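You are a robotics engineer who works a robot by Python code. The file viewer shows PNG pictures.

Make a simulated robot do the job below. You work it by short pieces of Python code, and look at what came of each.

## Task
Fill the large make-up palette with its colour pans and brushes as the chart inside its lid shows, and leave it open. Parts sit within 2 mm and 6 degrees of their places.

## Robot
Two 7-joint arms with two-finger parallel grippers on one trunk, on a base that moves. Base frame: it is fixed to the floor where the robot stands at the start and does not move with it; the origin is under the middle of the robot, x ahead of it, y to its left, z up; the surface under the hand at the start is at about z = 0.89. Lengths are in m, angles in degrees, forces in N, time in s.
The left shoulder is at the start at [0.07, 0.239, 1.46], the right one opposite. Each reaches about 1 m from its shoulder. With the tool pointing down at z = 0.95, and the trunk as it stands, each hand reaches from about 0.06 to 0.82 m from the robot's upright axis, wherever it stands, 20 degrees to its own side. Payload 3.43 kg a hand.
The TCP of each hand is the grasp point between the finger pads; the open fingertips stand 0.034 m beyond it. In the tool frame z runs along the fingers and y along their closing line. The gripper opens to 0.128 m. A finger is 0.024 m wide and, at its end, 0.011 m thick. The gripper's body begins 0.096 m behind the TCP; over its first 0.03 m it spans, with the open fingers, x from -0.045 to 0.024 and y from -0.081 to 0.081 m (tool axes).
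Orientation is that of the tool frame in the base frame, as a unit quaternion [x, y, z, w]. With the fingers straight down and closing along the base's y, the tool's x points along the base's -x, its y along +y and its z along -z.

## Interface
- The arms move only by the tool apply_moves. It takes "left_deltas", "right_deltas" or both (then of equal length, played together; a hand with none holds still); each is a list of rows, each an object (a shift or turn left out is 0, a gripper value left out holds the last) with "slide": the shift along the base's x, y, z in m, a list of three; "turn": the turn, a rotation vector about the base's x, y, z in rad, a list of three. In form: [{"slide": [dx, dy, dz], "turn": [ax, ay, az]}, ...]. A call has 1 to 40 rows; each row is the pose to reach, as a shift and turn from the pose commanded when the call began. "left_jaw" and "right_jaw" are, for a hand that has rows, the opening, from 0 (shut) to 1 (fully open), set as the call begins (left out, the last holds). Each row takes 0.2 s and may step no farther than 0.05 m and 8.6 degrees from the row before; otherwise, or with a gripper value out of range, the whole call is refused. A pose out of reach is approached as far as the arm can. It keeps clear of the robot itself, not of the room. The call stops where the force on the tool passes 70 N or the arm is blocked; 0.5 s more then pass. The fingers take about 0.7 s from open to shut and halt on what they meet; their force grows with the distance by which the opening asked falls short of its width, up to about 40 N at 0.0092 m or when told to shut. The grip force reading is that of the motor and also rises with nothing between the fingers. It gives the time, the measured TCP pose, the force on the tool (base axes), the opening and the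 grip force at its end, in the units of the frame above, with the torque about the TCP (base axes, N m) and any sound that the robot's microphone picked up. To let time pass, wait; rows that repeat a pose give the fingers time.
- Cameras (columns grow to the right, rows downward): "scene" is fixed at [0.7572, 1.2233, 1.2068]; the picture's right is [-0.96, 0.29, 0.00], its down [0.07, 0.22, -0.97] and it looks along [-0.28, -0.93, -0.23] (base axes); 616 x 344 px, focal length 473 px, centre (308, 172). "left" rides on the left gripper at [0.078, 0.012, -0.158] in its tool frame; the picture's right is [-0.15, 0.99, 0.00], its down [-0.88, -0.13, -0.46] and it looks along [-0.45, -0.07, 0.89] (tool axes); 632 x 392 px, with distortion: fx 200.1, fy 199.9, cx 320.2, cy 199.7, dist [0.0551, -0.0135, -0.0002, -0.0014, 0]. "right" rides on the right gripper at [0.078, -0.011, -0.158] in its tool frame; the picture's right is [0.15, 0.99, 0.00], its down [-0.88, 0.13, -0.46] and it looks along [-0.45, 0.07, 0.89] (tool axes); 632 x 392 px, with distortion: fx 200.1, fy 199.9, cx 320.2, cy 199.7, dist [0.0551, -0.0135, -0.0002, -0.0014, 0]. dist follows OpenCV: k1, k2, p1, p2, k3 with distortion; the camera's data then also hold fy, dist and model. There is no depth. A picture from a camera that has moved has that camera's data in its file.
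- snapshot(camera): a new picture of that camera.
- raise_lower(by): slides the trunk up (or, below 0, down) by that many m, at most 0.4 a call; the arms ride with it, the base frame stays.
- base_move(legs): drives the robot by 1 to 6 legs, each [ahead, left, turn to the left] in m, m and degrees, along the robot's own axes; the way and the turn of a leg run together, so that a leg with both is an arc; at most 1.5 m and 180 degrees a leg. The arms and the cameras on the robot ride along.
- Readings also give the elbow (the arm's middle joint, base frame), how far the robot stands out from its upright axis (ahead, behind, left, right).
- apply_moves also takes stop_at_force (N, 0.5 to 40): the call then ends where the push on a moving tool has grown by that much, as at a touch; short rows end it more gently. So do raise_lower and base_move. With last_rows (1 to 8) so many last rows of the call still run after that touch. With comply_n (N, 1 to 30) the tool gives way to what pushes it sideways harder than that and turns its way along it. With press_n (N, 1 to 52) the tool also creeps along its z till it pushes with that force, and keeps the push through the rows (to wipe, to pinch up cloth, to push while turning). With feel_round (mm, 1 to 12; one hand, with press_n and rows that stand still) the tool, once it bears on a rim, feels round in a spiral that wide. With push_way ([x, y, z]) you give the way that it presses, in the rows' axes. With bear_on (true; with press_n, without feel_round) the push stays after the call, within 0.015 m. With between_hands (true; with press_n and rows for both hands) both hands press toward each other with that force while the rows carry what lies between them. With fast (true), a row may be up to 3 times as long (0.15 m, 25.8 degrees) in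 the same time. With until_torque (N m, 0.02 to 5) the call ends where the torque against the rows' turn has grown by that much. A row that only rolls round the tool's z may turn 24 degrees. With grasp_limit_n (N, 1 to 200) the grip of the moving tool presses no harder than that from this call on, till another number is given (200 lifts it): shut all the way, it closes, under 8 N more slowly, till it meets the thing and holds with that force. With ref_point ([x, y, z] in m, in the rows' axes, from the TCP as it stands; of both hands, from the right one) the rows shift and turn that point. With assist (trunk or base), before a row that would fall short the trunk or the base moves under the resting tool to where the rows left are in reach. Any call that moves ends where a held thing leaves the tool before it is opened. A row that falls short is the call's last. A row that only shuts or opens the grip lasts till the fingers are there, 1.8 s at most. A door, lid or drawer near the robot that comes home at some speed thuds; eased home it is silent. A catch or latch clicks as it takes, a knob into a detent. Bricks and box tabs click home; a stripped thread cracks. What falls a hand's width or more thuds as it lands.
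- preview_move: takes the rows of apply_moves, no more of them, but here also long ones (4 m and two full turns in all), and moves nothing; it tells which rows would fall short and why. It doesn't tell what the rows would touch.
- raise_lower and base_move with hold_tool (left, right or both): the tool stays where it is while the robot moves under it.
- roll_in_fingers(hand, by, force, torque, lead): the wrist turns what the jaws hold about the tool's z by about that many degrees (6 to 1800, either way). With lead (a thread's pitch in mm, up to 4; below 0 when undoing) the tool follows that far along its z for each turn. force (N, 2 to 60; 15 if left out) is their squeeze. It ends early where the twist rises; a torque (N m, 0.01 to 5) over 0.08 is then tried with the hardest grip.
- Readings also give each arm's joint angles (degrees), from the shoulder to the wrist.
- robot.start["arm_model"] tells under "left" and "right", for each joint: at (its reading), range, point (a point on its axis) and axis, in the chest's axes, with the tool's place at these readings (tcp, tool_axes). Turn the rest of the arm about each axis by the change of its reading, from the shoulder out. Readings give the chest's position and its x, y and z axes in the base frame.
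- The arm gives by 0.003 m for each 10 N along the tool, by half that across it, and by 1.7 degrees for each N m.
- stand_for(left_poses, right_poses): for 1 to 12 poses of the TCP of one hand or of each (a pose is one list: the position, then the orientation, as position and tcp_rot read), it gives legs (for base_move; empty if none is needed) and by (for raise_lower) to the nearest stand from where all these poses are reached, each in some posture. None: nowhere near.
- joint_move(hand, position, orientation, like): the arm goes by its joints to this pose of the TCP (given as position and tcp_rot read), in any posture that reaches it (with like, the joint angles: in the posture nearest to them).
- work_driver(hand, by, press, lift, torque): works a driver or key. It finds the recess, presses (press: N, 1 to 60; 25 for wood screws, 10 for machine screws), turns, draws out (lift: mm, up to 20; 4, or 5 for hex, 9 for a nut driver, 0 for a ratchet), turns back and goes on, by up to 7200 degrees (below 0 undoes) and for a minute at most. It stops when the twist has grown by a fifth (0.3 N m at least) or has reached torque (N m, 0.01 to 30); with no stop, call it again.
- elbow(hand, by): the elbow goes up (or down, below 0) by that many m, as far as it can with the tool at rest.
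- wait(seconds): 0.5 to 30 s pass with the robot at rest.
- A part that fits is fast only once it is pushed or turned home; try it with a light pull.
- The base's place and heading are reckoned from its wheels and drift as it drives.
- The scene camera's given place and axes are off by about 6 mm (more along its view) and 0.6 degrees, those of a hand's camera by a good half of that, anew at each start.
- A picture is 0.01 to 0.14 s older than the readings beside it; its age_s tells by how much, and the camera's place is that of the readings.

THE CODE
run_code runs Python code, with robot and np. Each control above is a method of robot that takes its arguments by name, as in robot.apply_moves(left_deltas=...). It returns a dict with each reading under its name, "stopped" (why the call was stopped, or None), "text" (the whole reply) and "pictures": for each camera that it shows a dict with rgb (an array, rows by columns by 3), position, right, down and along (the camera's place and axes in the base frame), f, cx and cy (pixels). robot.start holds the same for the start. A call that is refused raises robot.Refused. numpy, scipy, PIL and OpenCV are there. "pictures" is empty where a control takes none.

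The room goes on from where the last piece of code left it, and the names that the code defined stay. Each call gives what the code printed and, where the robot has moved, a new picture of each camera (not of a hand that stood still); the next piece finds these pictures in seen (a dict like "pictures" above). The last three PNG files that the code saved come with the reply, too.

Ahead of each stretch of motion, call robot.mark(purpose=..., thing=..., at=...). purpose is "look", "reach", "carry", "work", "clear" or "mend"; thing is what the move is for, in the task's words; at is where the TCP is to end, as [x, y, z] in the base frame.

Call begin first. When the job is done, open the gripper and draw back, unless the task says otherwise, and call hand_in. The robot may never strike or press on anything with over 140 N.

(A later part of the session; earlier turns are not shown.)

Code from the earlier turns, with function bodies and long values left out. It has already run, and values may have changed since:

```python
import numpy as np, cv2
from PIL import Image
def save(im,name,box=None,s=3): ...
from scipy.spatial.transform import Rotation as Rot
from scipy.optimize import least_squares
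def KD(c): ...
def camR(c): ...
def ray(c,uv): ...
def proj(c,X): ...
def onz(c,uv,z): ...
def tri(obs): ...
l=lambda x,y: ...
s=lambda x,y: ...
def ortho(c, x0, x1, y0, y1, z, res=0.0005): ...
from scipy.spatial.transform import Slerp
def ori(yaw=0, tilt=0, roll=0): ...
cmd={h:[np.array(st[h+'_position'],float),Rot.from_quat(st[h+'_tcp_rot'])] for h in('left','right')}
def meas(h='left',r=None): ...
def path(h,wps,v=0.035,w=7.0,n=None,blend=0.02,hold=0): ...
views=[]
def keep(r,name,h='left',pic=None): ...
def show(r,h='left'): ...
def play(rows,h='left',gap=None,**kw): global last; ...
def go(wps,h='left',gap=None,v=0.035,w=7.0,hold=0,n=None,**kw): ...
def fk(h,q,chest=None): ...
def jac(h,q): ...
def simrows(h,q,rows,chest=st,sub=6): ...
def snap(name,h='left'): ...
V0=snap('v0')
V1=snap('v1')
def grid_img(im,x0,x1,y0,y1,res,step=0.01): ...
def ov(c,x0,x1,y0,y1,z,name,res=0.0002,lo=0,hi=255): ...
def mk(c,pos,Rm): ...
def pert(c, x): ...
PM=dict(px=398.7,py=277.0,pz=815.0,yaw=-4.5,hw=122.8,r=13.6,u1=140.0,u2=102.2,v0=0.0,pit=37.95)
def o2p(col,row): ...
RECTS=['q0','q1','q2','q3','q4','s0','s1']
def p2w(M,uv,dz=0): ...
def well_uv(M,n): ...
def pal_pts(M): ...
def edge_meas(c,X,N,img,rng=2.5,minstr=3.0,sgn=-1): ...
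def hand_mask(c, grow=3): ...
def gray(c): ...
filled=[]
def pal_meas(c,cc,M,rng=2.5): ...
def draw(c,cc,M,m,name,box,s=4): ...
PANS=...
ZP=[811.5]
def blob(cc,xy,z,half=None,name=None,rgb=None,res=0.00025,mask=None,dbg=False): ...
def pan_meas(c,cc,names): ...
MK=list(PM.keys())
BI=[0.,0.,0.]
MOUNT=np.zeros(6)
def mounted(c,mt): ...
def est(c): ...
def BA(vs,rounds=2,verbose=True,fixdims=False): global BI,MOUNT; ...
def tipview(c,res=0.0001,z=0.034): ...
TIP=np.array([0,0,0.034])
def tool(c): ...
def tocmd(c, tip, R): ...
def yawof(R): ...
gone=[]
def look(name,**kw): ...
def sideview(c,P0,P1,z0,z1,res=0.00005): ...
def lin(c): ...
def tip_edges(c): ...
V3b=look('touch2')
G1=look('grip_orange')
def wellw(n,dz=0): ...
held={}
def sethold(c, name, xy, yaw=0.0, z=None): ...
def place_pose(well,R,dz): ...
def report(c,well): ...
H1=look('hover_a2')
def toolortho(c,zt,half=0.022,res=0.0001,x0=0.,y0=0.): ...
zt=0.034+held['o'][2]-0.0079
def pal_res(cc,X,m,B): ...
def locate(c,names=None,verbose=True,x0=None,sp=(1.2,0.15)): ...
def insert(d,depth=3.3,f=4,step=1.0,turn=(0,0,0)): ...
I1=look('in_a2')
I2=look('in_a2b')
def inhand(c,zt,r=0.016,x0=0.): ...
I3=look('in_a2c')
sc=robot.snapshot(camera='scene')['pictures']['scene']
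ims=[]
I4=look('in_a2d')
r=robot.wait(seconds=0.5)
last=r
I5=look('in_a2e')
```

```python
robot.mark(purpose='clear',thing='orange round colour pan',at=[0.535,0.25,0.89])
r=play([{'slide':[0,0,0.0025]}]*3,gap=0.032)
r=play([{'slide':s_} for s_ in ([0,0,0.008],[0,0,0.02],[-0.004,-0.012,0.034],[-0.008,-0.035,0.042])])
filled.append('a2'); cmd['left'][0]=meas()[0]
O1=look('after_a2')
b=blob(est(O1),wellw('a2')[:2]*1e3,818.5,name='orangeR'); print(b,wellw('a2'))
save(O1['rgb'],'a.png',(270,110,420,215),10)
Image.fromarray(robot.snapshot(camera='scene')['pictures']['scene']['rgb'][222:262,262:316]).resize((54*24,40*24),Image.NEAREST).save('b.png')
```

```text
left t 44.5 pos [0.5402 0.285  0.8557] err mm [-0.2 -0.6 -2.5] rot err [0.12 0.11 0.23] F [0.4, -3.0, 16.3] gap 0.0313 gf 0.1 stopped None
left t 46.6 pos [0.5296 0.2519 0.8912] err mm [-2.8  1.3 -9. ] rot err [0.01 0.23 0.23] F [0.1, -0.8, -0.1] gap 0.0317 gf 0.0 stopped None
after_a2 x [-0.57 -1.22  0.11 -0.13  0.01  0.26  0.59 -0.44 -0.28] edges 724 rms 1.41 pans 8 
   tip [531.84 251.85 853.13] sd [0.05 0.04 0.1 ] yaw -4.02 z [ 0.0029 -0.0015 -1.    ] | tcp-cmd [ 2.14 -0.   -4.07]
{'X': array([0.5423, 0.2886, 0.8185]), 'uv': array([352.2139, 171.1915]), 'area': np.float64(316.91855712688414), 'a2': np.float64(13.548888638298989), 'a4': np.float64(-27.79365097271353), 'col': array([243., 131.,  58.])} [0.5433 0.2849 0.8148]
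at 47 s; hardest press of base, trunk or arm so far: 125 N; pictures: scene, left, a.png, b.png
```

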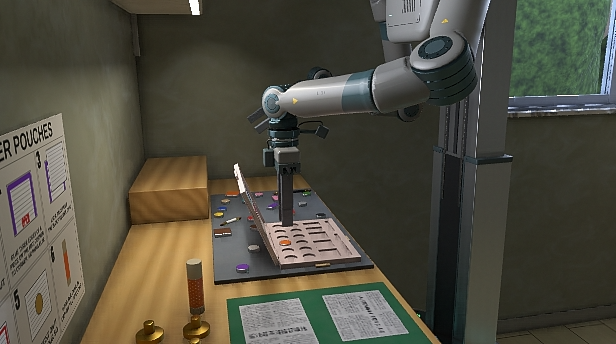

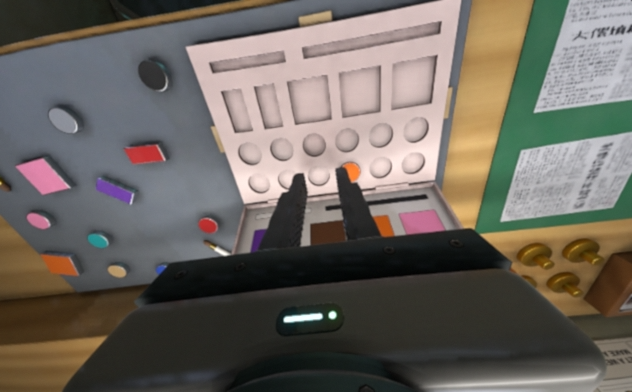

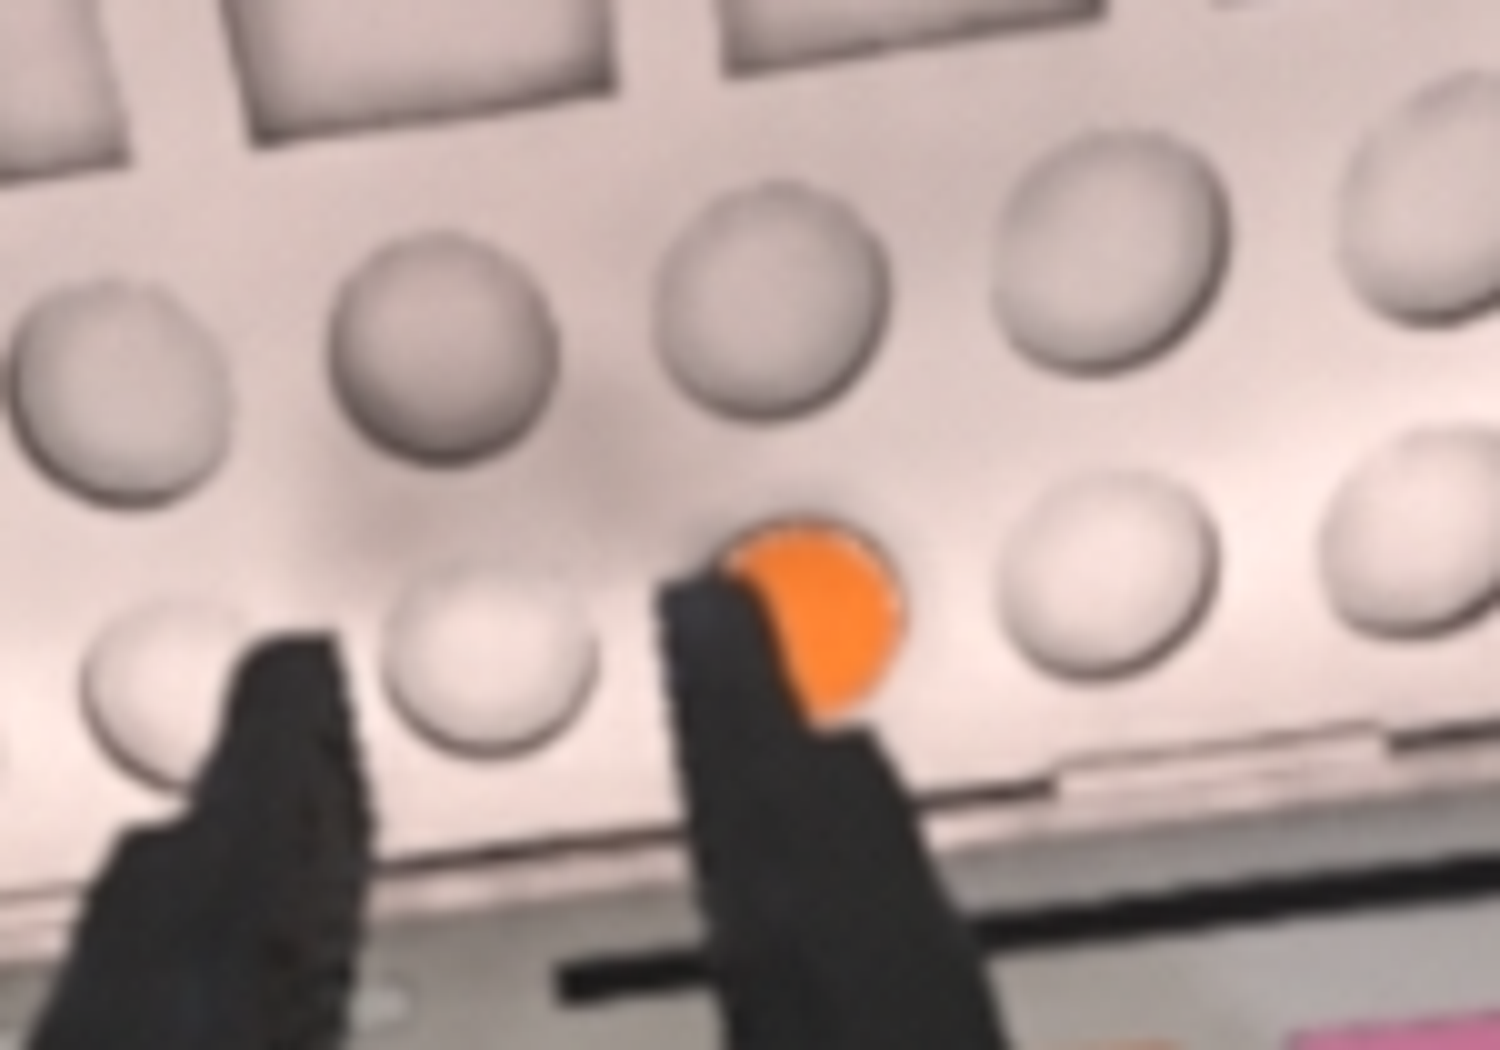

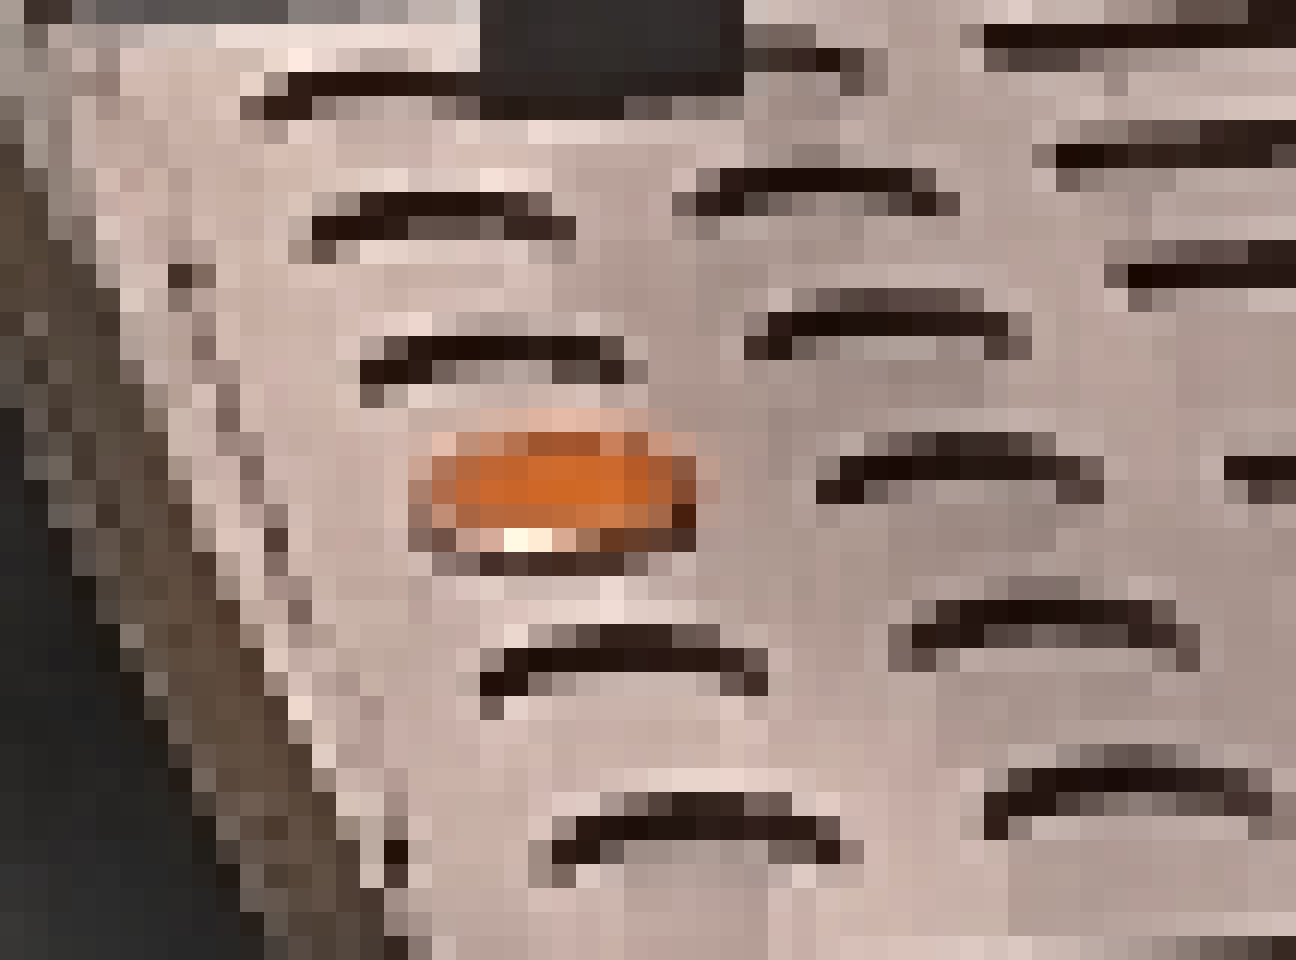

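```python
TTC=np.array([0.0781,0.0117,-0.1656]); ZM=802.9
def w2p(X):
    X=np.atleast_2d(X)*1e3; a=np.radians(PM['yaw']); d=X-[PM['px'],PM['py'],PM['pz']]
    return np.c_[d[:,0]*np.cos(a)+d[:,1]*np.sin(a),-d[:,0]*np.sin(a)+d[:,1]*np.cos(a),d[:,2]]
# lid: measure its top corners
for c in (views[0],V0,V1): pass
LV=[c for c in views if c['hand']=='left']
cs=est(LV[0]); save(LV[0]['rgb'],'a.png',(230,150,400,250),9)
def boxpts(x0,x1,y0,y1,z0,z1,s=0.004):
    ax=[np.linspace(a,b,max(2,int(np.ceil((b-a)/s))+1)) for a,b in((x0,x1),(y0,y1),(z0,z1))]
    G=np.stack(np.meshgrid(*ax,indexing='ij'),-1); m=np.ones(G.shape[:3],bool); m[1:-1,1:-1,1:-1]=False
    return G[m]
def grip_pts(gap):
    g=gap/2; out=[]   # from the tip, z negative toward the wrist
    for sg in(1,-1):
        for y0,y1,z0,z1,w in((g,g+0.011,-0.040,0,0.012),(g,g+0.020,-0.13,-0.040,0.0145)):
            p=boxpts(-w,w,y0,y1,z0,z1,0.003); p[:,1]*=sg; out.append(p)
    out+=[boxpts(-0.024,0.024,-0.078,0.078,-0.185,-0.130),boxpts(-0.045,-0.024,-0.03,0.03,-0.175,-0.130),boxpts(-0.038,0.038,-0.038,0.038,-0.30,-0.185,0.008),boxpts(0.03,0.10,-0.012,0.035,-0.23,-0.188)]
    return np.vstack(out)
LID=dict(u=165.,a=22.6,L=166.,t=9.)
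def lid_clear(tip,R,gap):
    Pp=w2p(np.array(tip)+R.apply(grip_pts(gap))); a=np.radians(LID['a'])
    s_=(Pp[:,0]-LID['u'])*np.sin(a)+Pp[:,2]*np.cos(a); n_=(Pp[:,0]-LID['u'])*np.cos(a)-Pp[:,2]*np.sin(a); best=1e9
    for (s0,s1,n0,n1,hv) in((0,LID['L'],0,LID['t'],122.5),(LID['L'],LID['L']+8,-6,LID['t'],22),(-2,3,-3,3,92)):
        q=np.c_[np.abs(s_-(s0+s1)/2)-(s1-s0)/2,np.abs(n_-(n0+n1)/2)-(n1-n0)/2,np.abs(Pp[:,1])-hv]
        best=min(best,(np.linalg.norm(np.maximum(q,0),axis=1)+np.minimum(q.max(1),0)).min())
    return best
def nb_clear(tip,R,gap,wells,hmax=6.):
    Pp=w2p(np.array(tip)+R.apply(np.vstack([boxpts(-0.012,0.012,gap/2,gap/2+0.011,-0.014,0,0.001)*[1,sg,1] for sg in(1,-1)]))); Pp=Pp[Pp[:,2]<hmax][:,:2]; best=99
    for n in wells:
        d=Pp-well_uv(PM,n)
        if n[0] in 'ab': best=min(best,np.linalg.norm(d,axis=1).min()-13)
        else:
            q=np.abs(d)-[PM[n+'hu']-0.2,PM[n+'hv']-0.2]; best=min(best,(np.linalg.norm(np.maximum(q,0),axis=1)+np.minimum(q.max(1),0)).min())
    return best
for th in(25,30,35,40):
    for off in(0,3,5,7):
        R=ori(PM['yaw']+th); tip=wellw('a3',0.5)+R.apply([off*1e-3,0,0])
        print(th,off,'nb',round(nb_clear(tip,R,0.0305,['a2']),1),'lid',round(lid_clear(tip,R,0.0305),1),'pick lid',round(lid_clear(np.r_[PANS['redR'],807]*1e-3+R.apply([off*1e-3,0,0]),R,0.04),1))
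```

```text
25 0 nb -3.9 lid -0.8 pick lid 16.4
25 3 nb -2.2 lid 1.7 pick lid 17.7
25 5 nb -0.8 lid 3.4 pick lid 18.5
25 7 nb 0.8 lid 5.2 pick lid 19.3
30 0 nb -3.3 lid -2.2 pick lid 14.1
30 3 nb -1.0 lid 0.2 pick lid 15.6
30 5 nb 0.7 lid 1.8 pick lid 16.8
30 7 nb 2.5 lid 3.4 pick lid 18.1
35 0 nb -2.1 lid -2.3 pick lid 12.4
35 3 nb 0.7 lid -1.2 pick lid 14.7
35 5 nb 2.6 lid 0.3 pick lid 16.3
35 7 nb 4.5 lid 1.8 pick lid 17.9
40 0 nb -0.2 lid -2.5 pick lid 12.5
40 3 nb 2.7 lid -2.3 pick lid 15.3
40 5 nb 4.7 lid -1.0 pick lid 17.1
40 7 nb 6.6 lid 0.4 pick lid 19.0
at 47 s; hardest press of base, trunk or arm so far: 125 N; pictures: a.png
```

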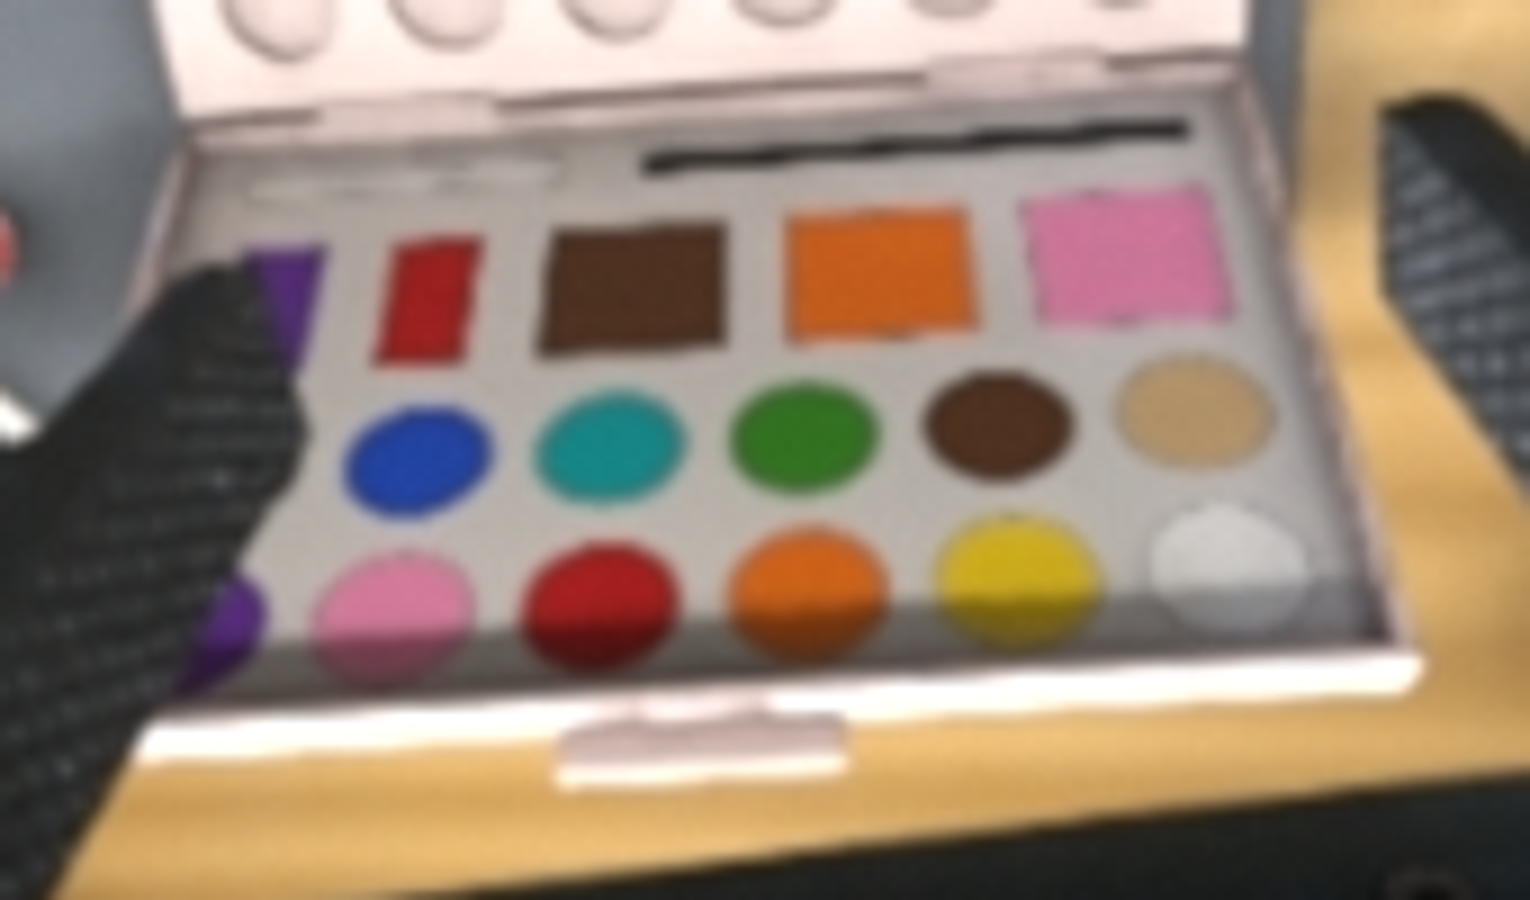

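```python
def rob(e,k=1.5): return np.sign(e)*np.sqrt(2*k*k*(np.sqrt(1+e*e/(k*k))-1))
def BA(vs,rounds=2,verbose=True,free=None):
    global MOUNT,BI
    names=[n for n in PANS]; FK=[k for k in MK if k not in('px','py','pz')] if free is None else free
    for rd in range(rounds):
        ms=[pal_meas(c,est(c),PM,rng=1.5) for c in vs]; pms=[pan_meas(c,est(c),names) for c in vs]
        x0=np.r_[[PM[k] for k in FK],MOUNT,ZP[0],np.ravel([PANS[n] for n in names]),np.ravel([np.r_[c['x'],c.get('B',BI)] for c in vs])]
        nM=len(FK); o1=nM+7; o2=o1+2*len(names)
        def f(x):
            M=dict(PM); M.update(zip(FK,x[:nM])); mt=x[nM:nM+6]; zp=x[nM+6]; PP=x[o1:o2].reshape(-1,2); X=pal_pts(M)[0]; R_=[]
            for i,c in enumerate(vs):
                xv=x[o2+9*i:o2+9*i+9]; cc=pert(mounted(c,mt),xv)
                R_.append(0.5*rob(pal_res(cc,X,ms[i],xv[6:])))
                if pms[i]: R_.append(rob((proj(cc,np.array([np.r_[PP[names.index(n)],zp] for n in pms[i]])*1e-3)-np.array([b['uv'] for b in pms[i].values()])).ravel()/0.15,2))
                R_.append(xv[:6]/np.array([0.8,0.8,0.6,0.1,0.1,0.1])); R_.append((xv[6:]-[0.5,-0.35,-0.28])/0.12)
            R_.append(mt/np.array([3,3,3,.35,.35,.35])); R_.append((x[o1:o2]-x0[o1:o2])/30); R_.append((x[:nM]-x0[:nM])/10)
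            return np.concatenate(R_)
        so=least_squares(f,x0,method='lm',max_nfev=6*len(x0),xtol=1e-6,ftol=1e-5); x=so.x
        PM.update(zip(FK,x[:nM])); MOUNT=x[nM:nM+6]; ZP[0]=x[nM+6]
        for k,n in enumerate(names): PANS[n]=list(x[o1+2*k:o1+2*k+2])
        for i,c in enumerate(vs): c['x']=x[o2+9*i:o2+9*i+6]; c['B']=x[o2+9*i+6:o2+9*i+9]
    if verbose:
        print({k:(round(float(PM[k]),2)) for k in MK}); print('mount',MOUNT,'zp',ZP); X=pal_pts(PM)[0]
        for i,c in enumerate(vs):
            cc=est(c); e=pal_res(cc,X,ms[i],c['B']); pe=[proj(cc,np.r_[PANS[n],ZP[0]]*1e-3)[0]-b['uv'] for n,b in pms[i].items()]
            print(c['name'],np.round(c['x'],2),np.round(c['B'],2),len(e),'rms',round(float(np.sqrt(np.mean(e**2))),2),'pans',len(pe),np.round(np.sqrt(np.mean(np.square(pe))),2) if pe else '',np.round(np.mean(pe,0),2) if pe else '')
        print({n:np.round(v,1) for n,v in PANS.items()})
byname=lambda n:[c for c in views if c['name']==n][-1]
BV=[byname(n) for n in('start','v0','v1','v2','touch','hover_a2','after_a2')]
BA(BV,rounds=1); BI=np.array([0.55,-0.37,-0.28])
locate(O1); print(tool(I2)[0],tool(G1)[0])
```

```text
{'px': 401.39, 'py': 276.96, 'pz': 814.79, 'yaw': -4.48, 'hw': 121.88, 'r': 13.24, 'u1': 140.45, 'u2': 102.54, 'v0': -0.03, 'pit': 37.92, 'q0u': 57.72, 'q0v': 87.8, 'q0hu': 20.29, 'q0hv': 20.28, 'q1u': 57.72, 'q1v': 35.89, 'q1hu': 20.29, 'q1hv': 20.38, 'q2u': 57.72, 'q2v': -15.96, 'q2hu': 20.29, 'q2hv': 20.31, 'q3u': 57.76, 'q3v': -59.88, 'q3hu': 20.27, 'q3hv': 10.33, 'q4u': 57.79, 'q4v': -93.76, 'q4hu': 20.24, 'q4hv': 10.23, 's0u': 17.8, 's0v': 45.95, 's0hu': 4.29, 's0hv': 62.11, 's1u': 17.78, 's1v': -69.82, 's1hu': 4.33, 's1hv': 36.18}
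mount [-1.0393 -0.3593  0.2595  0.1538 -0.2073 -0.0062] zp [np.float64(812.140284722667)]
start [-0.36 -0.21 -0.38  0.   -0.02 -0.07] [ 0.49 -0.35 -0.1 ] 790 rms 1.28 pans 11 0.07 [0.03 0.06]
v0 [-0.29  1.05  0.33  0.09 -0.03 -0.11] [ 0.51 -0.45 -0.14] 790 rms 1.25 pans 11 0.08 [0.04 0.06]
v1 [ 0.54  0.44  0.05  0.07 -0.02 -0.02] [ 0.52 -0.31 -0.17] 753 rms 1.1 pans 8 0.1 [0.07 0.1 ]
v2 [-0.12 -0.04  0.36 -0.06 -0.03 -0.03] [ 0.46 -0.12 -0.2 ] 584 rms 0.98 pans 7 0.09 [-0.02  0.03]
touch [ 0.11 -0.16 -0.3  -0.04 -0.03  0.  ] [ 0.5  -0.11 -0.23] 483 rms 0.96 pans 5 0.11 [-0.01  0.03]
hover_a2 [ 0.8  -0.37 -0.12  0.02  0.12  0.06] [ 0.6  -0.26 -0.27] 691 rms 1.03 pans 6 0.13 [0.07 0.07]
after_a2 [-0.66 -0.78  0.05 -0.1   0.    0.16] [ 0.65 -0.34 -0.22] 724 rms 1.22 pans 8 0.62 [-0.25 -0.79]
{'orangeR': array([512.5,  76.6]), 'redQ': array([471.8,  55.2]), 'purpleQ': array([506.,  -9.]), 'pinkQ': array([471.5, -77.3]), 'pinkR': array([ 523.1, -134.1]), 'teal': array([569.2, -82.7]), 'green': array([382.8, -96. ]), 'tan': array([628. , -96.2]), 'blue': array([645. , -27.5]), 'yellow': array([654.,  24.]), 'redR': array([580. ,  77.5]), 'orangeQ': array([ 597.5, -169.5]), 'brownQ': array([658., 157.])}
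after_a2 x [-0.66 -0.74  0.06 -0.11  0.    0.19  0.64 -0.35 -0.22] edges 725 rms 1.12 pans 8 
   tip [531.69 251.79 850.34] sd [0.04 0.04 0.1 ] yaw -4.01 z [ 0.0018 -0.0005 -1.    ] | tcp-cmd [ 2.03 -0.09 -6.86]
[0.5427 0.2843 0.8143] [0.5116 0.0767 0.8057]
at 47 s; hardest press of base, trunk or arm so far: 125 N; pictures: none, as the robot has not moved
```

```python
PM.update(u1=141.,u2=103.,v0=0.,pit=38.,hw=122.,q0v=88.,q1v=36.,q2v=-16.,q3v=-60.,q4v=-94.,s0v=46.,s1v=-70.,s0u=18.,s1u=18.,**{'q%du'%i:58. for i in range(5)})
BV=[byname(n) for n in('start','v0','v1','v2','touch','hover_a2')]
BA(BV,rounds=2,free=['yaw','r']+[n+k for n in RECTS for k in('hu','hv')])
def locate(c,names=None,verbose=True,freepal=False,sp=(1.2,0.15)):
    names=list(PANS) if names is None else names
    base=mounted(c,MOUNT); x=np.r_[c.get('x',np.zeros(6)),BI,0,0,0]; PM0=dict(PM)
    def Mx(xv): M=dict(PM0); M['px']+=xv[9];M['py']+=xv[10];M['yaw']+=xv[11]; return M
    sg=np.array([1.,1.,0.3]) if freepal else np.full(3,1e-4)
    for rd in range(3):
        cc=pert(base,x); m=pal_meas(c,cc,Mx(x),rng=3.0 if rd==0 else 1.5); pm=pan_meas(c,cc,names) if rd!=1 else pm
        if len(pm)<2: sg=np.full(3,1e-4)
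        def f(xv):
            cc=pert(base,xv); R_=[0.5*rob(pal_res(cc,pal_pts(Mx(xv))[0],m,xv[6:9]))]
            for n,b in pm.items(): R_.append(rob((proj(cc,np.r_[PANS[n],ZP[0]]*1e-3)[0]-b['uv'])/0.15,2))
            R_.append(xv[:6]/np.array([sp[0]]*3+[sp[1]]*3)); R_.append((xv[6:9]-BI)/0.12); R_.append(xv[9:]/sg); return np.concatenate(R_)
        so=least_squares(f,x,method='lm'); x=so.x
    if freepal: PM.update(Mx(x))
    c['x']=x[:6]; c['B']=x[6:9]; c['m']=m; c['pm']=pm; cov=np.linalg.inv(so.jac.T@so.jac)[:6,:6]; t,R=tool(c); c['PM']=dict(PM)
    d=(t-est(c)['position'])*1e3; Jt=np.c_[np.eye(3),-np.radians(1)*np.array([[0,-d[2],d[1]],[d[2],0,-d[0]],[-d[1],d[0],0]])]
    c['sd']=np.sqrt(np.diag(Jt@cov@Jt.T))
    if verbose:
        e=pal_res(est(c),pal_pts(PM)[0],m,x[6:9]); pe=[proj(est(c),np.r_[PANS[n],ZP[0]]*1e-3)[0]-b['uv'] for n,b in pm.items()]
        print(c['name'],'x',np.round(x[:6],2),'edges',len(e),'rms',round(float(np.sqrt(np.mean(e**2))),2) if len(e) else None,'pans',len(pm),np.round(np.sqrt(np.mean(np.square(pe))),2) if pe else '','pal moved',np.round(x[9:],2) if freepal else '','\n   tip',np.round(t*1e3,2),'sd',np.round(c['sd'],2),'yaw',round(yawof(R),2),'z',np.round(R.apply([0,0,1]),4),'| tcp-cmd',np.round((t-R.apply(TIP)-c['cmd'][0])*1e3,2))
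    return c
for c in (V3b,G1): locate(c)
for c in (H1,I1,I2): locate(c,names=[]); print('  vs well',np.round((tool(c)[0]-wellw('a2'))*1e3,2))
for c in (I3,I4): c['minb']=100; locate(c,names=[],sp=(2,0.3)); print('  vs well',np.round((tool(c)[0]-wellw('a2'))*1e3,2))
locate(O1,freepal=True)
```

```text
{'px': 401.39, 'py': 276.96, 'pz': 814.79, 'yaw': -4.37, 'hw': 122.0, 'r': 13.28, 'u1': 141.0, 'u2': 103.0, 'v0': 0.0, 'pit': 38.0, 'q0u': 58.0, 'q0v': 88.0, 'q0hu': 20.36, 'q0hv': 20.32, 'q1u': 58.0, 'q1v': 36.0, 'q1hu': 20.34, 'q1hv': 20.45, 'q2u': 58.0, 'q2v': -16.0, 'q2hu': 20.35, 'q2hv': 20.37, 'q3u': 58.0, 'q3v': -60.0, 'q3hu': 20.36, 'q3hv': 10.37, 'q4u': 58.0, 'q4v': -94.0, 'q4hu': 20.31, 'q4hv': 10.3, 's0u': 18.0, 's0v': 46.0, 's0hu': 4.3, 's0hv': 62.22, 's1u': 18.0, 's1v': -70.0, 's1hu': 4.34, 's1hv': 36.28}
mount [-1.3794  0.0033 -0.2604  0.1785 -0.2262 -0.0478] zp [np.float64(812.2872824682195)]
start [-0.45  0.01 -0.22 -0.03  0.01 -0.04] [ 0.48 -0.3  -0.11] 790 rms 1.24 pans 11 0.06 [0.   0.02]
v0 [-0.42  1.28  0.41  0.05 -0.01 -0.08] [ 0.49 -0.39 -0.16] 790 rms 1.2 pans 11 0.06 [0.01 0.03]
v1 [ 0.31  0.32  0.04  0.05 -0.03  0.01] [ 0.49 -0.23 -0.19] 754 rms 1.13 pans 8 0.09 [0.04 0.05]
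v2 [-0.19 -0.62  0.38 -0.05 -0.06 -0.01] [ 0.56 -0.12 -0.18] 584 rms 1.07 pans 7 0.07 [-0.01 -0.04]
touch [-0.01 -0.7  -0.34 -0.04 -0.09  0.02] [ 0.62 -0.11 -0.2 ] 482 rms 0.97 pans 5 0.09 [-0.01 -0.05]
hover_a2 [ 0.78 -0.36 -0.26  0.01  0.15  0.1 ] [ 0.66 -0.22 -0.28] 690 rms 1.29 pans 6 0.08 [-0.03 -0.02]
{'orangeR': array([513.2,  76.3]), 'redQ': array([472.3,  54.9]), 'purpleQ': array([506.6,  -9.3]), 'pinkQ': array([472.2, -78. ]), 'pinkR': array([ 523.9, -134.9]), 'teal': array([570.1, -83.3]), 'green': array([383.3, -96.7]), 'tan': array([628.9, -96.7]), 'blue': array([646.1, -27.7]), 'yellow': array([654.,  24.]), 'redR': array([580.6,  77.4]), 'orangeQ': array([ 598.3, -170.1]), 'brownQ': array([658., 157.])}
touch2 x [-0.65 -0.16  0.65 -0.1  -0.08 -0.09] edges 474 rms 1.0 pans 5 0.12 pal moved  
   tip [513.53  75.66 803.1 ] sd [0.03 0.03 0.06] yaw -4.65 z [-0.0009 -0.0039 -1.    ] | tcp-cmd [ 2.86 -0.21 -7.8 ]
grip_orange x [ 0.65  0.65 -0.33  0.07 -0.07 -0.11] edges 509 rms 1.0 pans 5 0.1 pal moved  
   tip [512.03  77.28 806.17] sd [0.03 0.03 0.06] yaw -4.67 z [-0.0044  0.0008 -1.    ] | tcp-cmd [ 2.06  0.67 -8.32]
hover_a2 x [ 0.8  -0.41 -0.28  0.02  0.16  0.1 ] edges 690 rms 1.29 pans 0  pal moved  
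   tip [542.72 286.45 818.7 ] sd [0.02 0.03 0.12] yaw -4.25 z [ 0.0011  0.0041 -1.    ] | tcp-cmd [ 2.09  1.91 -8.37]
  vs well [-0.7   1.28  3.92]
in_a2 x [ 1.78 -0.5  -0.91  0.09  0.11 -0.06] edges 684 rms 1.34 pans 0  pal moved  
   tip [542.87 285.11 814.71] sd [0.02 0.03 0.12] yaw -4.23 z [-0.0051  0.0031 -1.    ] | tcp-cmd [ 3.34 -0.7  -8.  ]
  vs well [-0.55 -0.06 -0.08]
in_a2b x [ 1.06 -0.55 -0.88  0.03  0.01 -0.  ] edges 685 rms 1.34 pans 0  pal moved  
   tip [542.84 285.11 814.6 ] sd [0.02 0.03 0.12] yaw -4.21 z [ 0.0003  0.0008 -1.    ] | tcp-cmd [ 3.43 -1.02 -6.1 ]
  vs well [-0.59 -0.06 -0.19]
in_a2c x [ 0.86 -0.94 -1.72 -0.04  0.09  0.38] edges 688 rms 1.26 pans 0  pal moved  
   tip [541.97 285.02 814.66] sd [0.02 0.03 0.12] yaw -4.31 z [ 0.0042  0.0005 -1.    ] | tcp-cmd [ 1.33 -0.4  -7.14]
  vs well [-1.45 -0.14 -0.12]
in_a2d x [ 1.02 -0.77 -0.52  0.08  0.03  0.27] edges 689 rms 1.28 pans 0  pal moved  
   tip [541.95 285.25 814.62] sd [0.02 0.03 0.12] yaw -4.04 z [ 0.0024  0.0004 -1.    ] | tcp-cmd [ 1.47 -0.37 -7.08]
  vs well [-1.47  0.08 -0.16]
after_a2 x [-0.21 -0.58 -0.17 -0.1   0.15 -0.02] edges 725 rms 1.22 pans 8 0.14 pal moved [ 0.02  0.67 -0.33] 
   tip [532.01 252.01 850.47] sd [0.23 0.19 0.12] yaw -4.18 z [-0.0005 -0.0007 -1.    ] | tcp-cmd [ 2.43  0.14 -6.73]
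at 47 s; hardest press of base, trunk or arm so far: 125 N; pictures: none, as the robot has not moved
```

```python
ZM=803.0; PH=ZP[0]-ZM
def look(name,**kw):
    c=snap(name); c['cmd']=[cmd['left'][0].copy(),cmd['left'][1]]; c['gone']=list(gone); c['filled']=list(filled)
    c['minb']=0.55*np.percentile(gray(c)[:230],93)
    global ref; ref=c; return locate(c,**kw)
def now_tip():
    t0,R0_=tool(ref); R=cmd['left'][1]*ref['cmd'][1].inv()*R0_
    return t0-R0_.apply(TIP)+cmd['left'][0]-ref['cmd'][0]+R.apply(TIP),R
def arc(t0,R0_,t1,R1,up0=0.010,up1=0.008,zc=None,via=(),v=0.042,w=7.8,acc=0.018,rs=(0.0,1.0),d0=(0,0,1),d1=(0,0,1)):
    t0=np.array(t0,float);t1=np.array(t1,float); a=t0+np.array(d0)*up0; b=t1+np.array(d1)*up1
    zc=max(a[2],b[2])+0.012 if zc is None else zc
    if len(via): cp=[a]+[np.array(x,float) for x in via]+[b]
    else: cp=[a,np.r_[a[:2],max(zc,a[2])],np.r_[a[:2]*0.75+b[:2]*0.25,zc],np.r_[a[:2]*0.25+b[:2]*0.75,zc],np.r_[b[:2],max(zc,b[2])],b]
    cp=np.array(cp)
    for k in range(4): cp=np.vstack([cp[:1],np.stack([cp[:-1]*.75+cp[1:]*.25,cp[:-1]*.25+cp[1:]*.75],1).reshape(-1,3),cp[-1:]])
    Pp=np.vstack([t0,cp,t1]); s_=np.r_[0,np.cumsum(np.linalg.norm(np.diff(Pp,axis=0),axis=1)+1e-9)]
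    ss=np.linspace(0,s_[-1],400); Pp=np.c_[[np.interp(ss,s_,Pp[:,k]) for k in range(3)]].T
    u=np.clip((ss-up0)/max(s_[-1]-up0-up1,1e-6),0,1); u=np.clip((u-rs[0])/(rs[1]-rs[0]),0,1); u=0.5*u+0.5*u*u*(3-2*u)
    rv=(R1*R0_.inv()).as_rotvec(); Rs=Rot.from_rotvec(u[:,None]*rv)*R0_
    return timed(Pp,Rs,v,w,acc)
def timed(Pp,Rs,v=0.042,w=7.8,acc=0.018):
    Tc=Pp-Rs.apply(TIP); ds=np.maximum(np.linalg.norm(np.diff(Tc,axis=0),axis=1),np.degrees((Rs[1:]*Rs[:-1].inv()).magnitude())/w*v)+1e-9
    S=np.r_[0,np.cumsum(ds)]; Sm=(S[1:]+S[:-1])/2; vel=np.minimum(v,np.sqrt(2*acc*np.minimum(Sm,S[-1]-Sm)))
    T_=np.r_[0,np.cumsum(ds/vel)]; n=max(1,int(np.ceil(T_[-1]))); tt=np.arange(1,n+1)/n*T_[-1]; tt[-1]=T_[-1]; sl=Slerp(T_,Rs)
    return [(np.array([np.interp(x,T_,Pp[:,k]) for k in range(3)]),sl(x)) for x in tt]
def line(t0,R0_,t1,R1,**kw):
    u=np.linspace(0,1,100); return timed(np.array(t0)+u[:,None]*(np.array(t1)-t0),Rot.from_rotvec(u[:,None]*(R1*R0_.inv()).as_rotvec())*R0_,**kw)
def torows(poses):
    rows=[]
    for t,R in poses:
        p,Rc=tocmd(ref,t,R); rows.append({'slide':[float(x) for x in p-cmd['left'][0]],'turn':[float(x) for x in (Rc*cmd['left'][1].inv()).as_rotvec()]})
    return rows
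def check(poses,gap,minc=3.0,verbose=True):
    t0,R0_=now_tip(); pp=[(t0,R0_)]+list(poses); cl=[]
    for (a,Ra),(b,Rb) in zip(pp[:-1],pp[1:]):
        for u in(0.5,1.0): cl.append(lid_clear(a+(b-a)*u,Rot.from_rotvec(u*(Rb*Ra.inv()).as_rotvec())*Ra,gap))
    rows=torows(poses); pv=robot.preview_move(left_deltas=rows)['text']
    sim=simrows('left',last['left_joint angles'],rows,last,sub=2); Q=np.array([s_[0] for s_ in sim]); E=np.array([s_[1][3] for s_ in sim]); W=np.array([s_[1][5] for s_ in sim])
    if verbose: print('rows',len(rows),'lid min',round(min(cl),1),'at',int(np.argmin(cl))//2,'end',round(cl[-1],1),'|',pv,'| q end',np.round(Q[-1]),'elbow z min',E[:,2].min().round(3),'y',E[:,1].min().round(2),E[:,1].max().round(2))
    return (min(cl)>=minc and pv.startswith('every row')),rows
def fly(poses,gap=None,minc=3.0,**kw):
    ok,rows=check(poses,max(gap or 0,last['left_finger_gap']),minc)
    if not ok: raise RuntimeError('path not clear')
    return play(rows,gap=gap,**kw)
def at(t,R): return [float(x) for x in np.round(tocmd(ref,t,R)[0],4)]
job={}
def grasp_tip(dz=0): return np.r_[job['xy'],ZM+job['h']+dz]*1e-3+job['R'].apply([job['off']*1e-3,0,0])*[1,1,0]
def reach(name,thing,well,yaw,off=0.,h=5.0,gap=0.042,hover=17.,pyaw=0.,xy=None,place_yaw=None,**kw):
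    job.clear(); job.update(name=name,thing=thing,well=well,R=ori(yaw),off=off,h=h,xy=np.array(PANS[name] if xy is None else xy,float),pyaw=pyaw,gap=gap)
    t0,R0_=now_tip(); robot.mark(purpose='reach',thing=thing,at=at(grasp_tip(),job['R']))
    kw.setdefault('up0',0.); kw.setdefault('up1',0.004); kw.setdefault('zc',max(t0[2],0.846))
    fly(arc(t0,R0_,grasp_tip(hover),job['R'],**kw),gap=gap)
    c=look('over_'+name,freepal=True); return c
def spot(c,name=None):
    name=name or job['name']; p=job['xy']
    for it in range(2): b=blob(est(c),p,ZP[0],name=name); p=b['X'][:2]*1e3
    print(name,'seen at',np.round(p,2),'map',np.round(job['xy'],2),'area',round(b['area']),'a2',round(b['a2'],2),'a4',round(b['a4'],2)); return b
def crop(c,name='a.png',box=(240,110,410,225),s=8,gam=0.75): save((255*(c['rgb']/255.)**gam).astype(np.uint8),name,box,s)
ref=O1
c=reach('redR','red round colour pan','a3',PM['yaw']+32,off=6)
b=spot(c); crop(c)
print('orange seated',tri([(est(c),blob(est(c),wellw('a2')[:2]*1e3,819,name='orangeR')['uv'])]+[(est(H1),proj(est(H1),wellw('a2',4))[0])]) if False else '')
```

```text
rows 8 lid min 1.6 at 4 end 19.3 | every row is in reach | q end [ 39.  16. -63.  79.  41. -87.  79.] elbow z min 1.145 y 0.33 0.48
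Traceback (most recent call last):
  File "code38", line 61, in <module>
    c=reach('redR','red round colour pan','a3',PM['yaw']+32,off=6)
  File "code38", line 53, in reach
    fly(arc(t0,R0_,grasp_tip(hover),job['R'],**kw),gap=gap)
    ~~~^^^^^^^^^^^^^^^^^^^^^^^^^^^^^^^^^^^^^^^^^^^^^^^^^^^^
  File "code38", line 44, in fly
    if not ok: raise RuntimeError('path not clear')
               ^^^^^^^^^^^^^^^^^^^^^^^^^^^^^^^^^^^^
RuntimeError: path not clear
at 47 s; hardest press of base, trunk or arm so far: 125 N; pictures: scene
```

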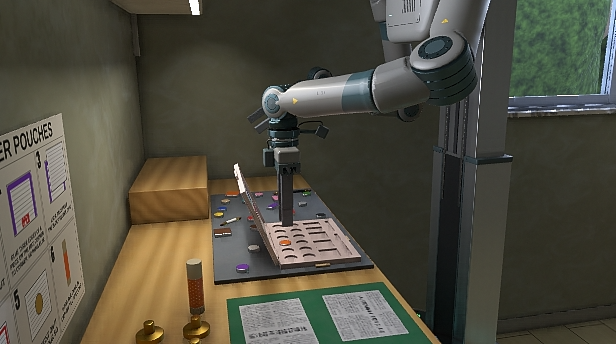

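```python
c=reach('redR','red round colour pan','a3',PM['yaw']+32,off=6,via=[(0.525,0.16,0.85),(0.545,0.085,0.846),(0.574,0.075,0.838)])
b=spot(c); crop(c)
ob=blob(est(c),wellw('a2')[:2]*1e3,819,name='orangeR'); print(ob, wellw('a2'))
```

```text
rows 8 lid min 19.3 at 7 end 19.3 | every row is in reach | q end [ 39.  15. -63.  79.  41. -87.  79.] elbow z min 1.144 y 0.33 0.49
left t 49.2 pos [0.5723 0.0725 0.8665] err mm [-0.6 -2.   0.8] rot err [0.1  0.06 0.07] F [0.0, -0.1, -0.1] gap 0.0419 gf 0.2 stopped None
over_redR x [ 0.92 -1.35  0.18 -0.05  0.07 -0.04] edges 638 rms 1.14 pans 8 0.27 pal moved [ 0.49  0.42 -0.16] 
   tip [575.68  72.94 825.87] sd [0.08 0.07 0.08] yaw 27.12 z [ 0.0014  0.0009 -1.    ] | tcp-cmd [ 2.78 -1.6  -5.86]
redR seen at [580.61  77.53] map [580.61  77.4 ] area 462 a2 37.66 a4 -22.98
{'X': array([0.5435, 0.2851, 0.819 ]), 'uv': array([505.3107, 207.0454]), 'area': np.float64(482.82607991038174), 'a2': np.float64(39.832326257225546), 'a4': np.float64(-27.623806311771222), 'col': array([248., 127.,  51.])} [0.544  0.285  0.8148]
at 49 s; hardest press of base, trunk or arm so far: 125 N; pictures: scene, left, a.png
```

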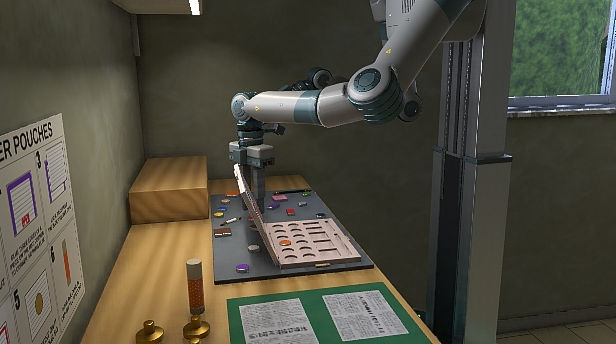

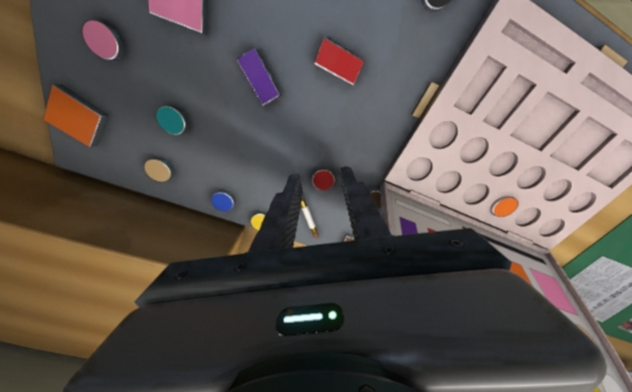

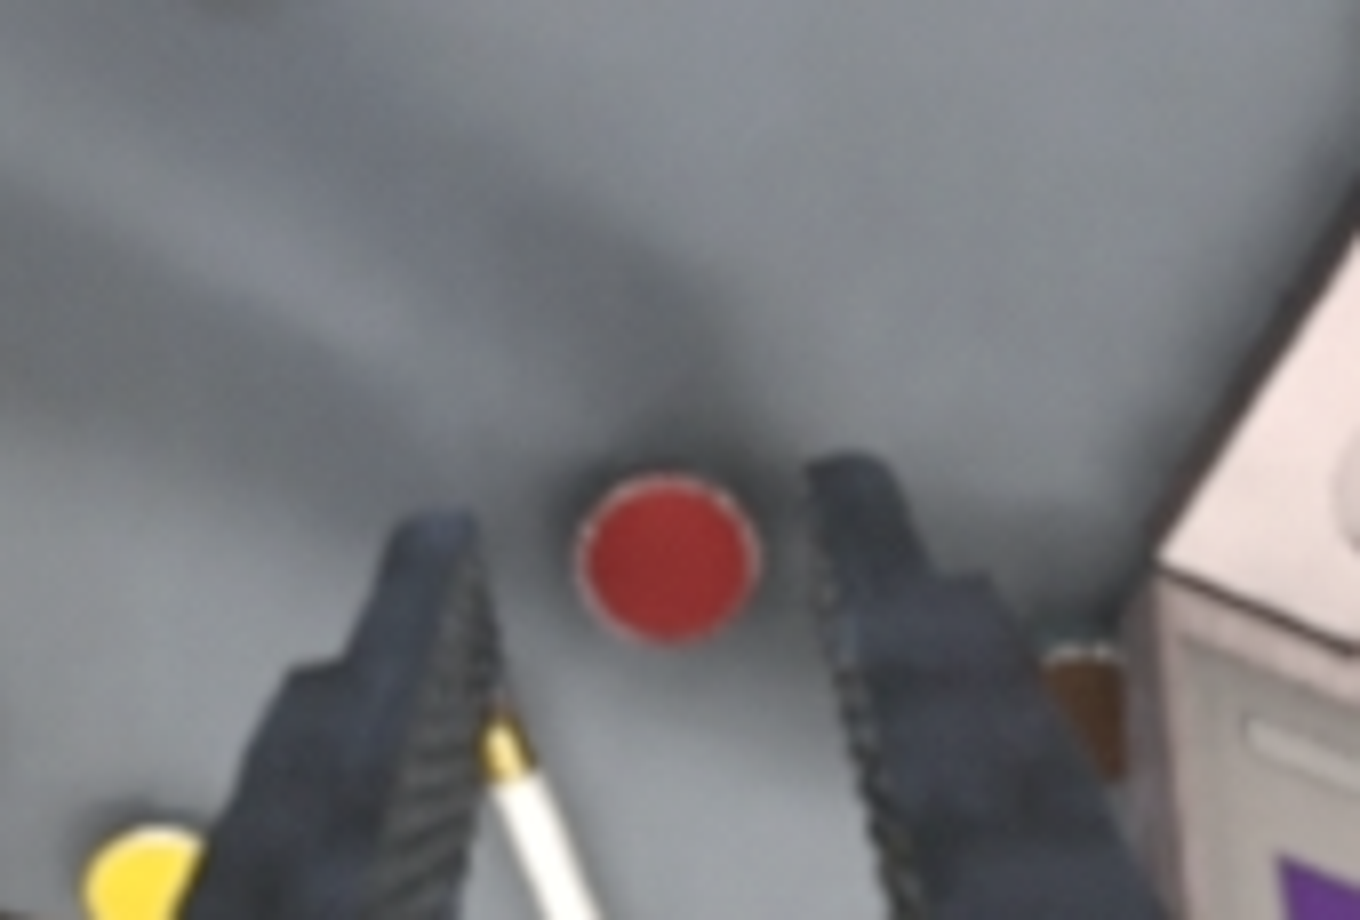

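```python
ZM=803.3; PH=ZP[0]-ZM
def grab(b=None,force=15,width=0.026):
    if b is not None: job['xy']=b['X'][:2]*1e3
    t0,R0_=now_tip(); fly(line(t0,R0_,grasp_tip(),job['R'],acc=0.012))
    r=play([{'slide':[0,0,0]}],gap=0,grasp_limit_n=force)
    gone.append(job['name']); c=look('grip_'+job['name'])
    sethold(c,job['name'],job['xy'],job['pyaw']); held['o'][1]=-0.00015
    assert abs(r['left_finger_gap']-width)<0.002, 'gap'
    return c
def ih(c,r=0.016): return inhand(c,0.034+held['o'][2]-PH*1e-3,r=r,x0=held['o'][0])
def carry(R,hover=4.0,**kw):
    job['Rp']=R; t0,R0_=now_tip(); robot.mark(purpose='carry',thing=job['thing'],at=at(place_pose(job['well'],R,-4),R))
    kw.setdefault('zc',0.848); kw.setdefault('up0',0.010); kw.setdefault('up1',0.008); minc=kw.pop('minc',1.5)
    fly(arc(t0,R0_,place_pose(job['well'],R,hover),R,**kw),minc=minc)
    c=look('hover_'+job['well'],names=[]); job['d']=report(c,job['well']); return c
g=grab(b); print('in hand',ih(g))
c=carry(ori(PM['yaw']+32),via=[(0.568,0.075,0.842),(0.535,0.085,0.848),(0.52,0.17,0.85),(0.533,0.243,0.848)]); print('in hand',ih(c)); crop(c)
t,R=tool(c); print('nb',nb_clear(place_pose('a3',job['Rp'],-4),job['Rp'],0.0305,['a2']),'lid',lid_clear(place_pose('a3',job['Rp'],-4),job['Rp'],0.0305))
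```

```text
rows 3 lid min 16.5 at 2 end 16.5 | every row is in reach | q end [ 38.  15. -63.  76.  40. -85.  78.] elbow z min 1.14 y 0.32 0.32
left t 50.2 pos [0.5731 0.0767 0.8497] err mm [0.6 0.3 1.5] rot err [ 0.26  0.01 -0.  ] F [0.0, -0.7, 0.2] gap 0.0419 gf 0.0 stopped None
left t 52.3 pos [0.5733 0.0764 0.8495] err mm [0.8 0.  1.3] rot err [0.18 0.34 0.22] F [0.9, 0.0, -0.1] gap 0.0249 gf 11.9 stopped None
grip_redR x [ 0.23 -1.11  0.66 -0.08 -0.04 -0.16] edges 581 rms 1.13 pans 7 0.24 pal moved  
   tip [575.81  75.12 807.96] sd [0.03 0.04 0.05] yaw 27.38 z [-0.0043  0.0028 -1.    ] | tcp-cmd [ 3.46 -1.36 -6.19]
held [-5.38 -0.08  4.65]
in hand [-6.1717 -0.0105 11.3859]
rows 8 lid min 6.5 at 7 end 6.5 | every row is in reach | q end [ 33.  36. -59.  92.  46. -83.  73.] elbow z min 1.143 y 0.32 0.47
left t 54.9 pos [0.5323 0.2458 0.8646] err mm [-0.2 -0.4  1. ] rot err [0.31 0.23 0.49] F [-0.2, -0.5, 0.1] gap 0.0249 gf 12.3 stopped None
hover_a3 x [ 1.94 -2.04 -0.35 -0.02  0.04 -0.08] edges 672 rms 1.26 pans 0  pal moved  
   tip [535.17 245.27 823.48] sd [0.02 0.03 0.14] yaw 27.4 z [ 0.0014  0.0021 -1.    ] | tcp-cmd [ 2.66 -1.01 -6.15]
  part - well mm [-0.76  0.45  4.05] up [-0.0058  0.0007  1.    ] yaw-pal 4.87
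in hand [-5.9991 -0.0109 11.4003]
nb 1.7180449419442603 lid 1.45453890032433
at 55 s; hardest press of base, trunk or arm so far: 125 N; pictures: scene, left, a.png
```

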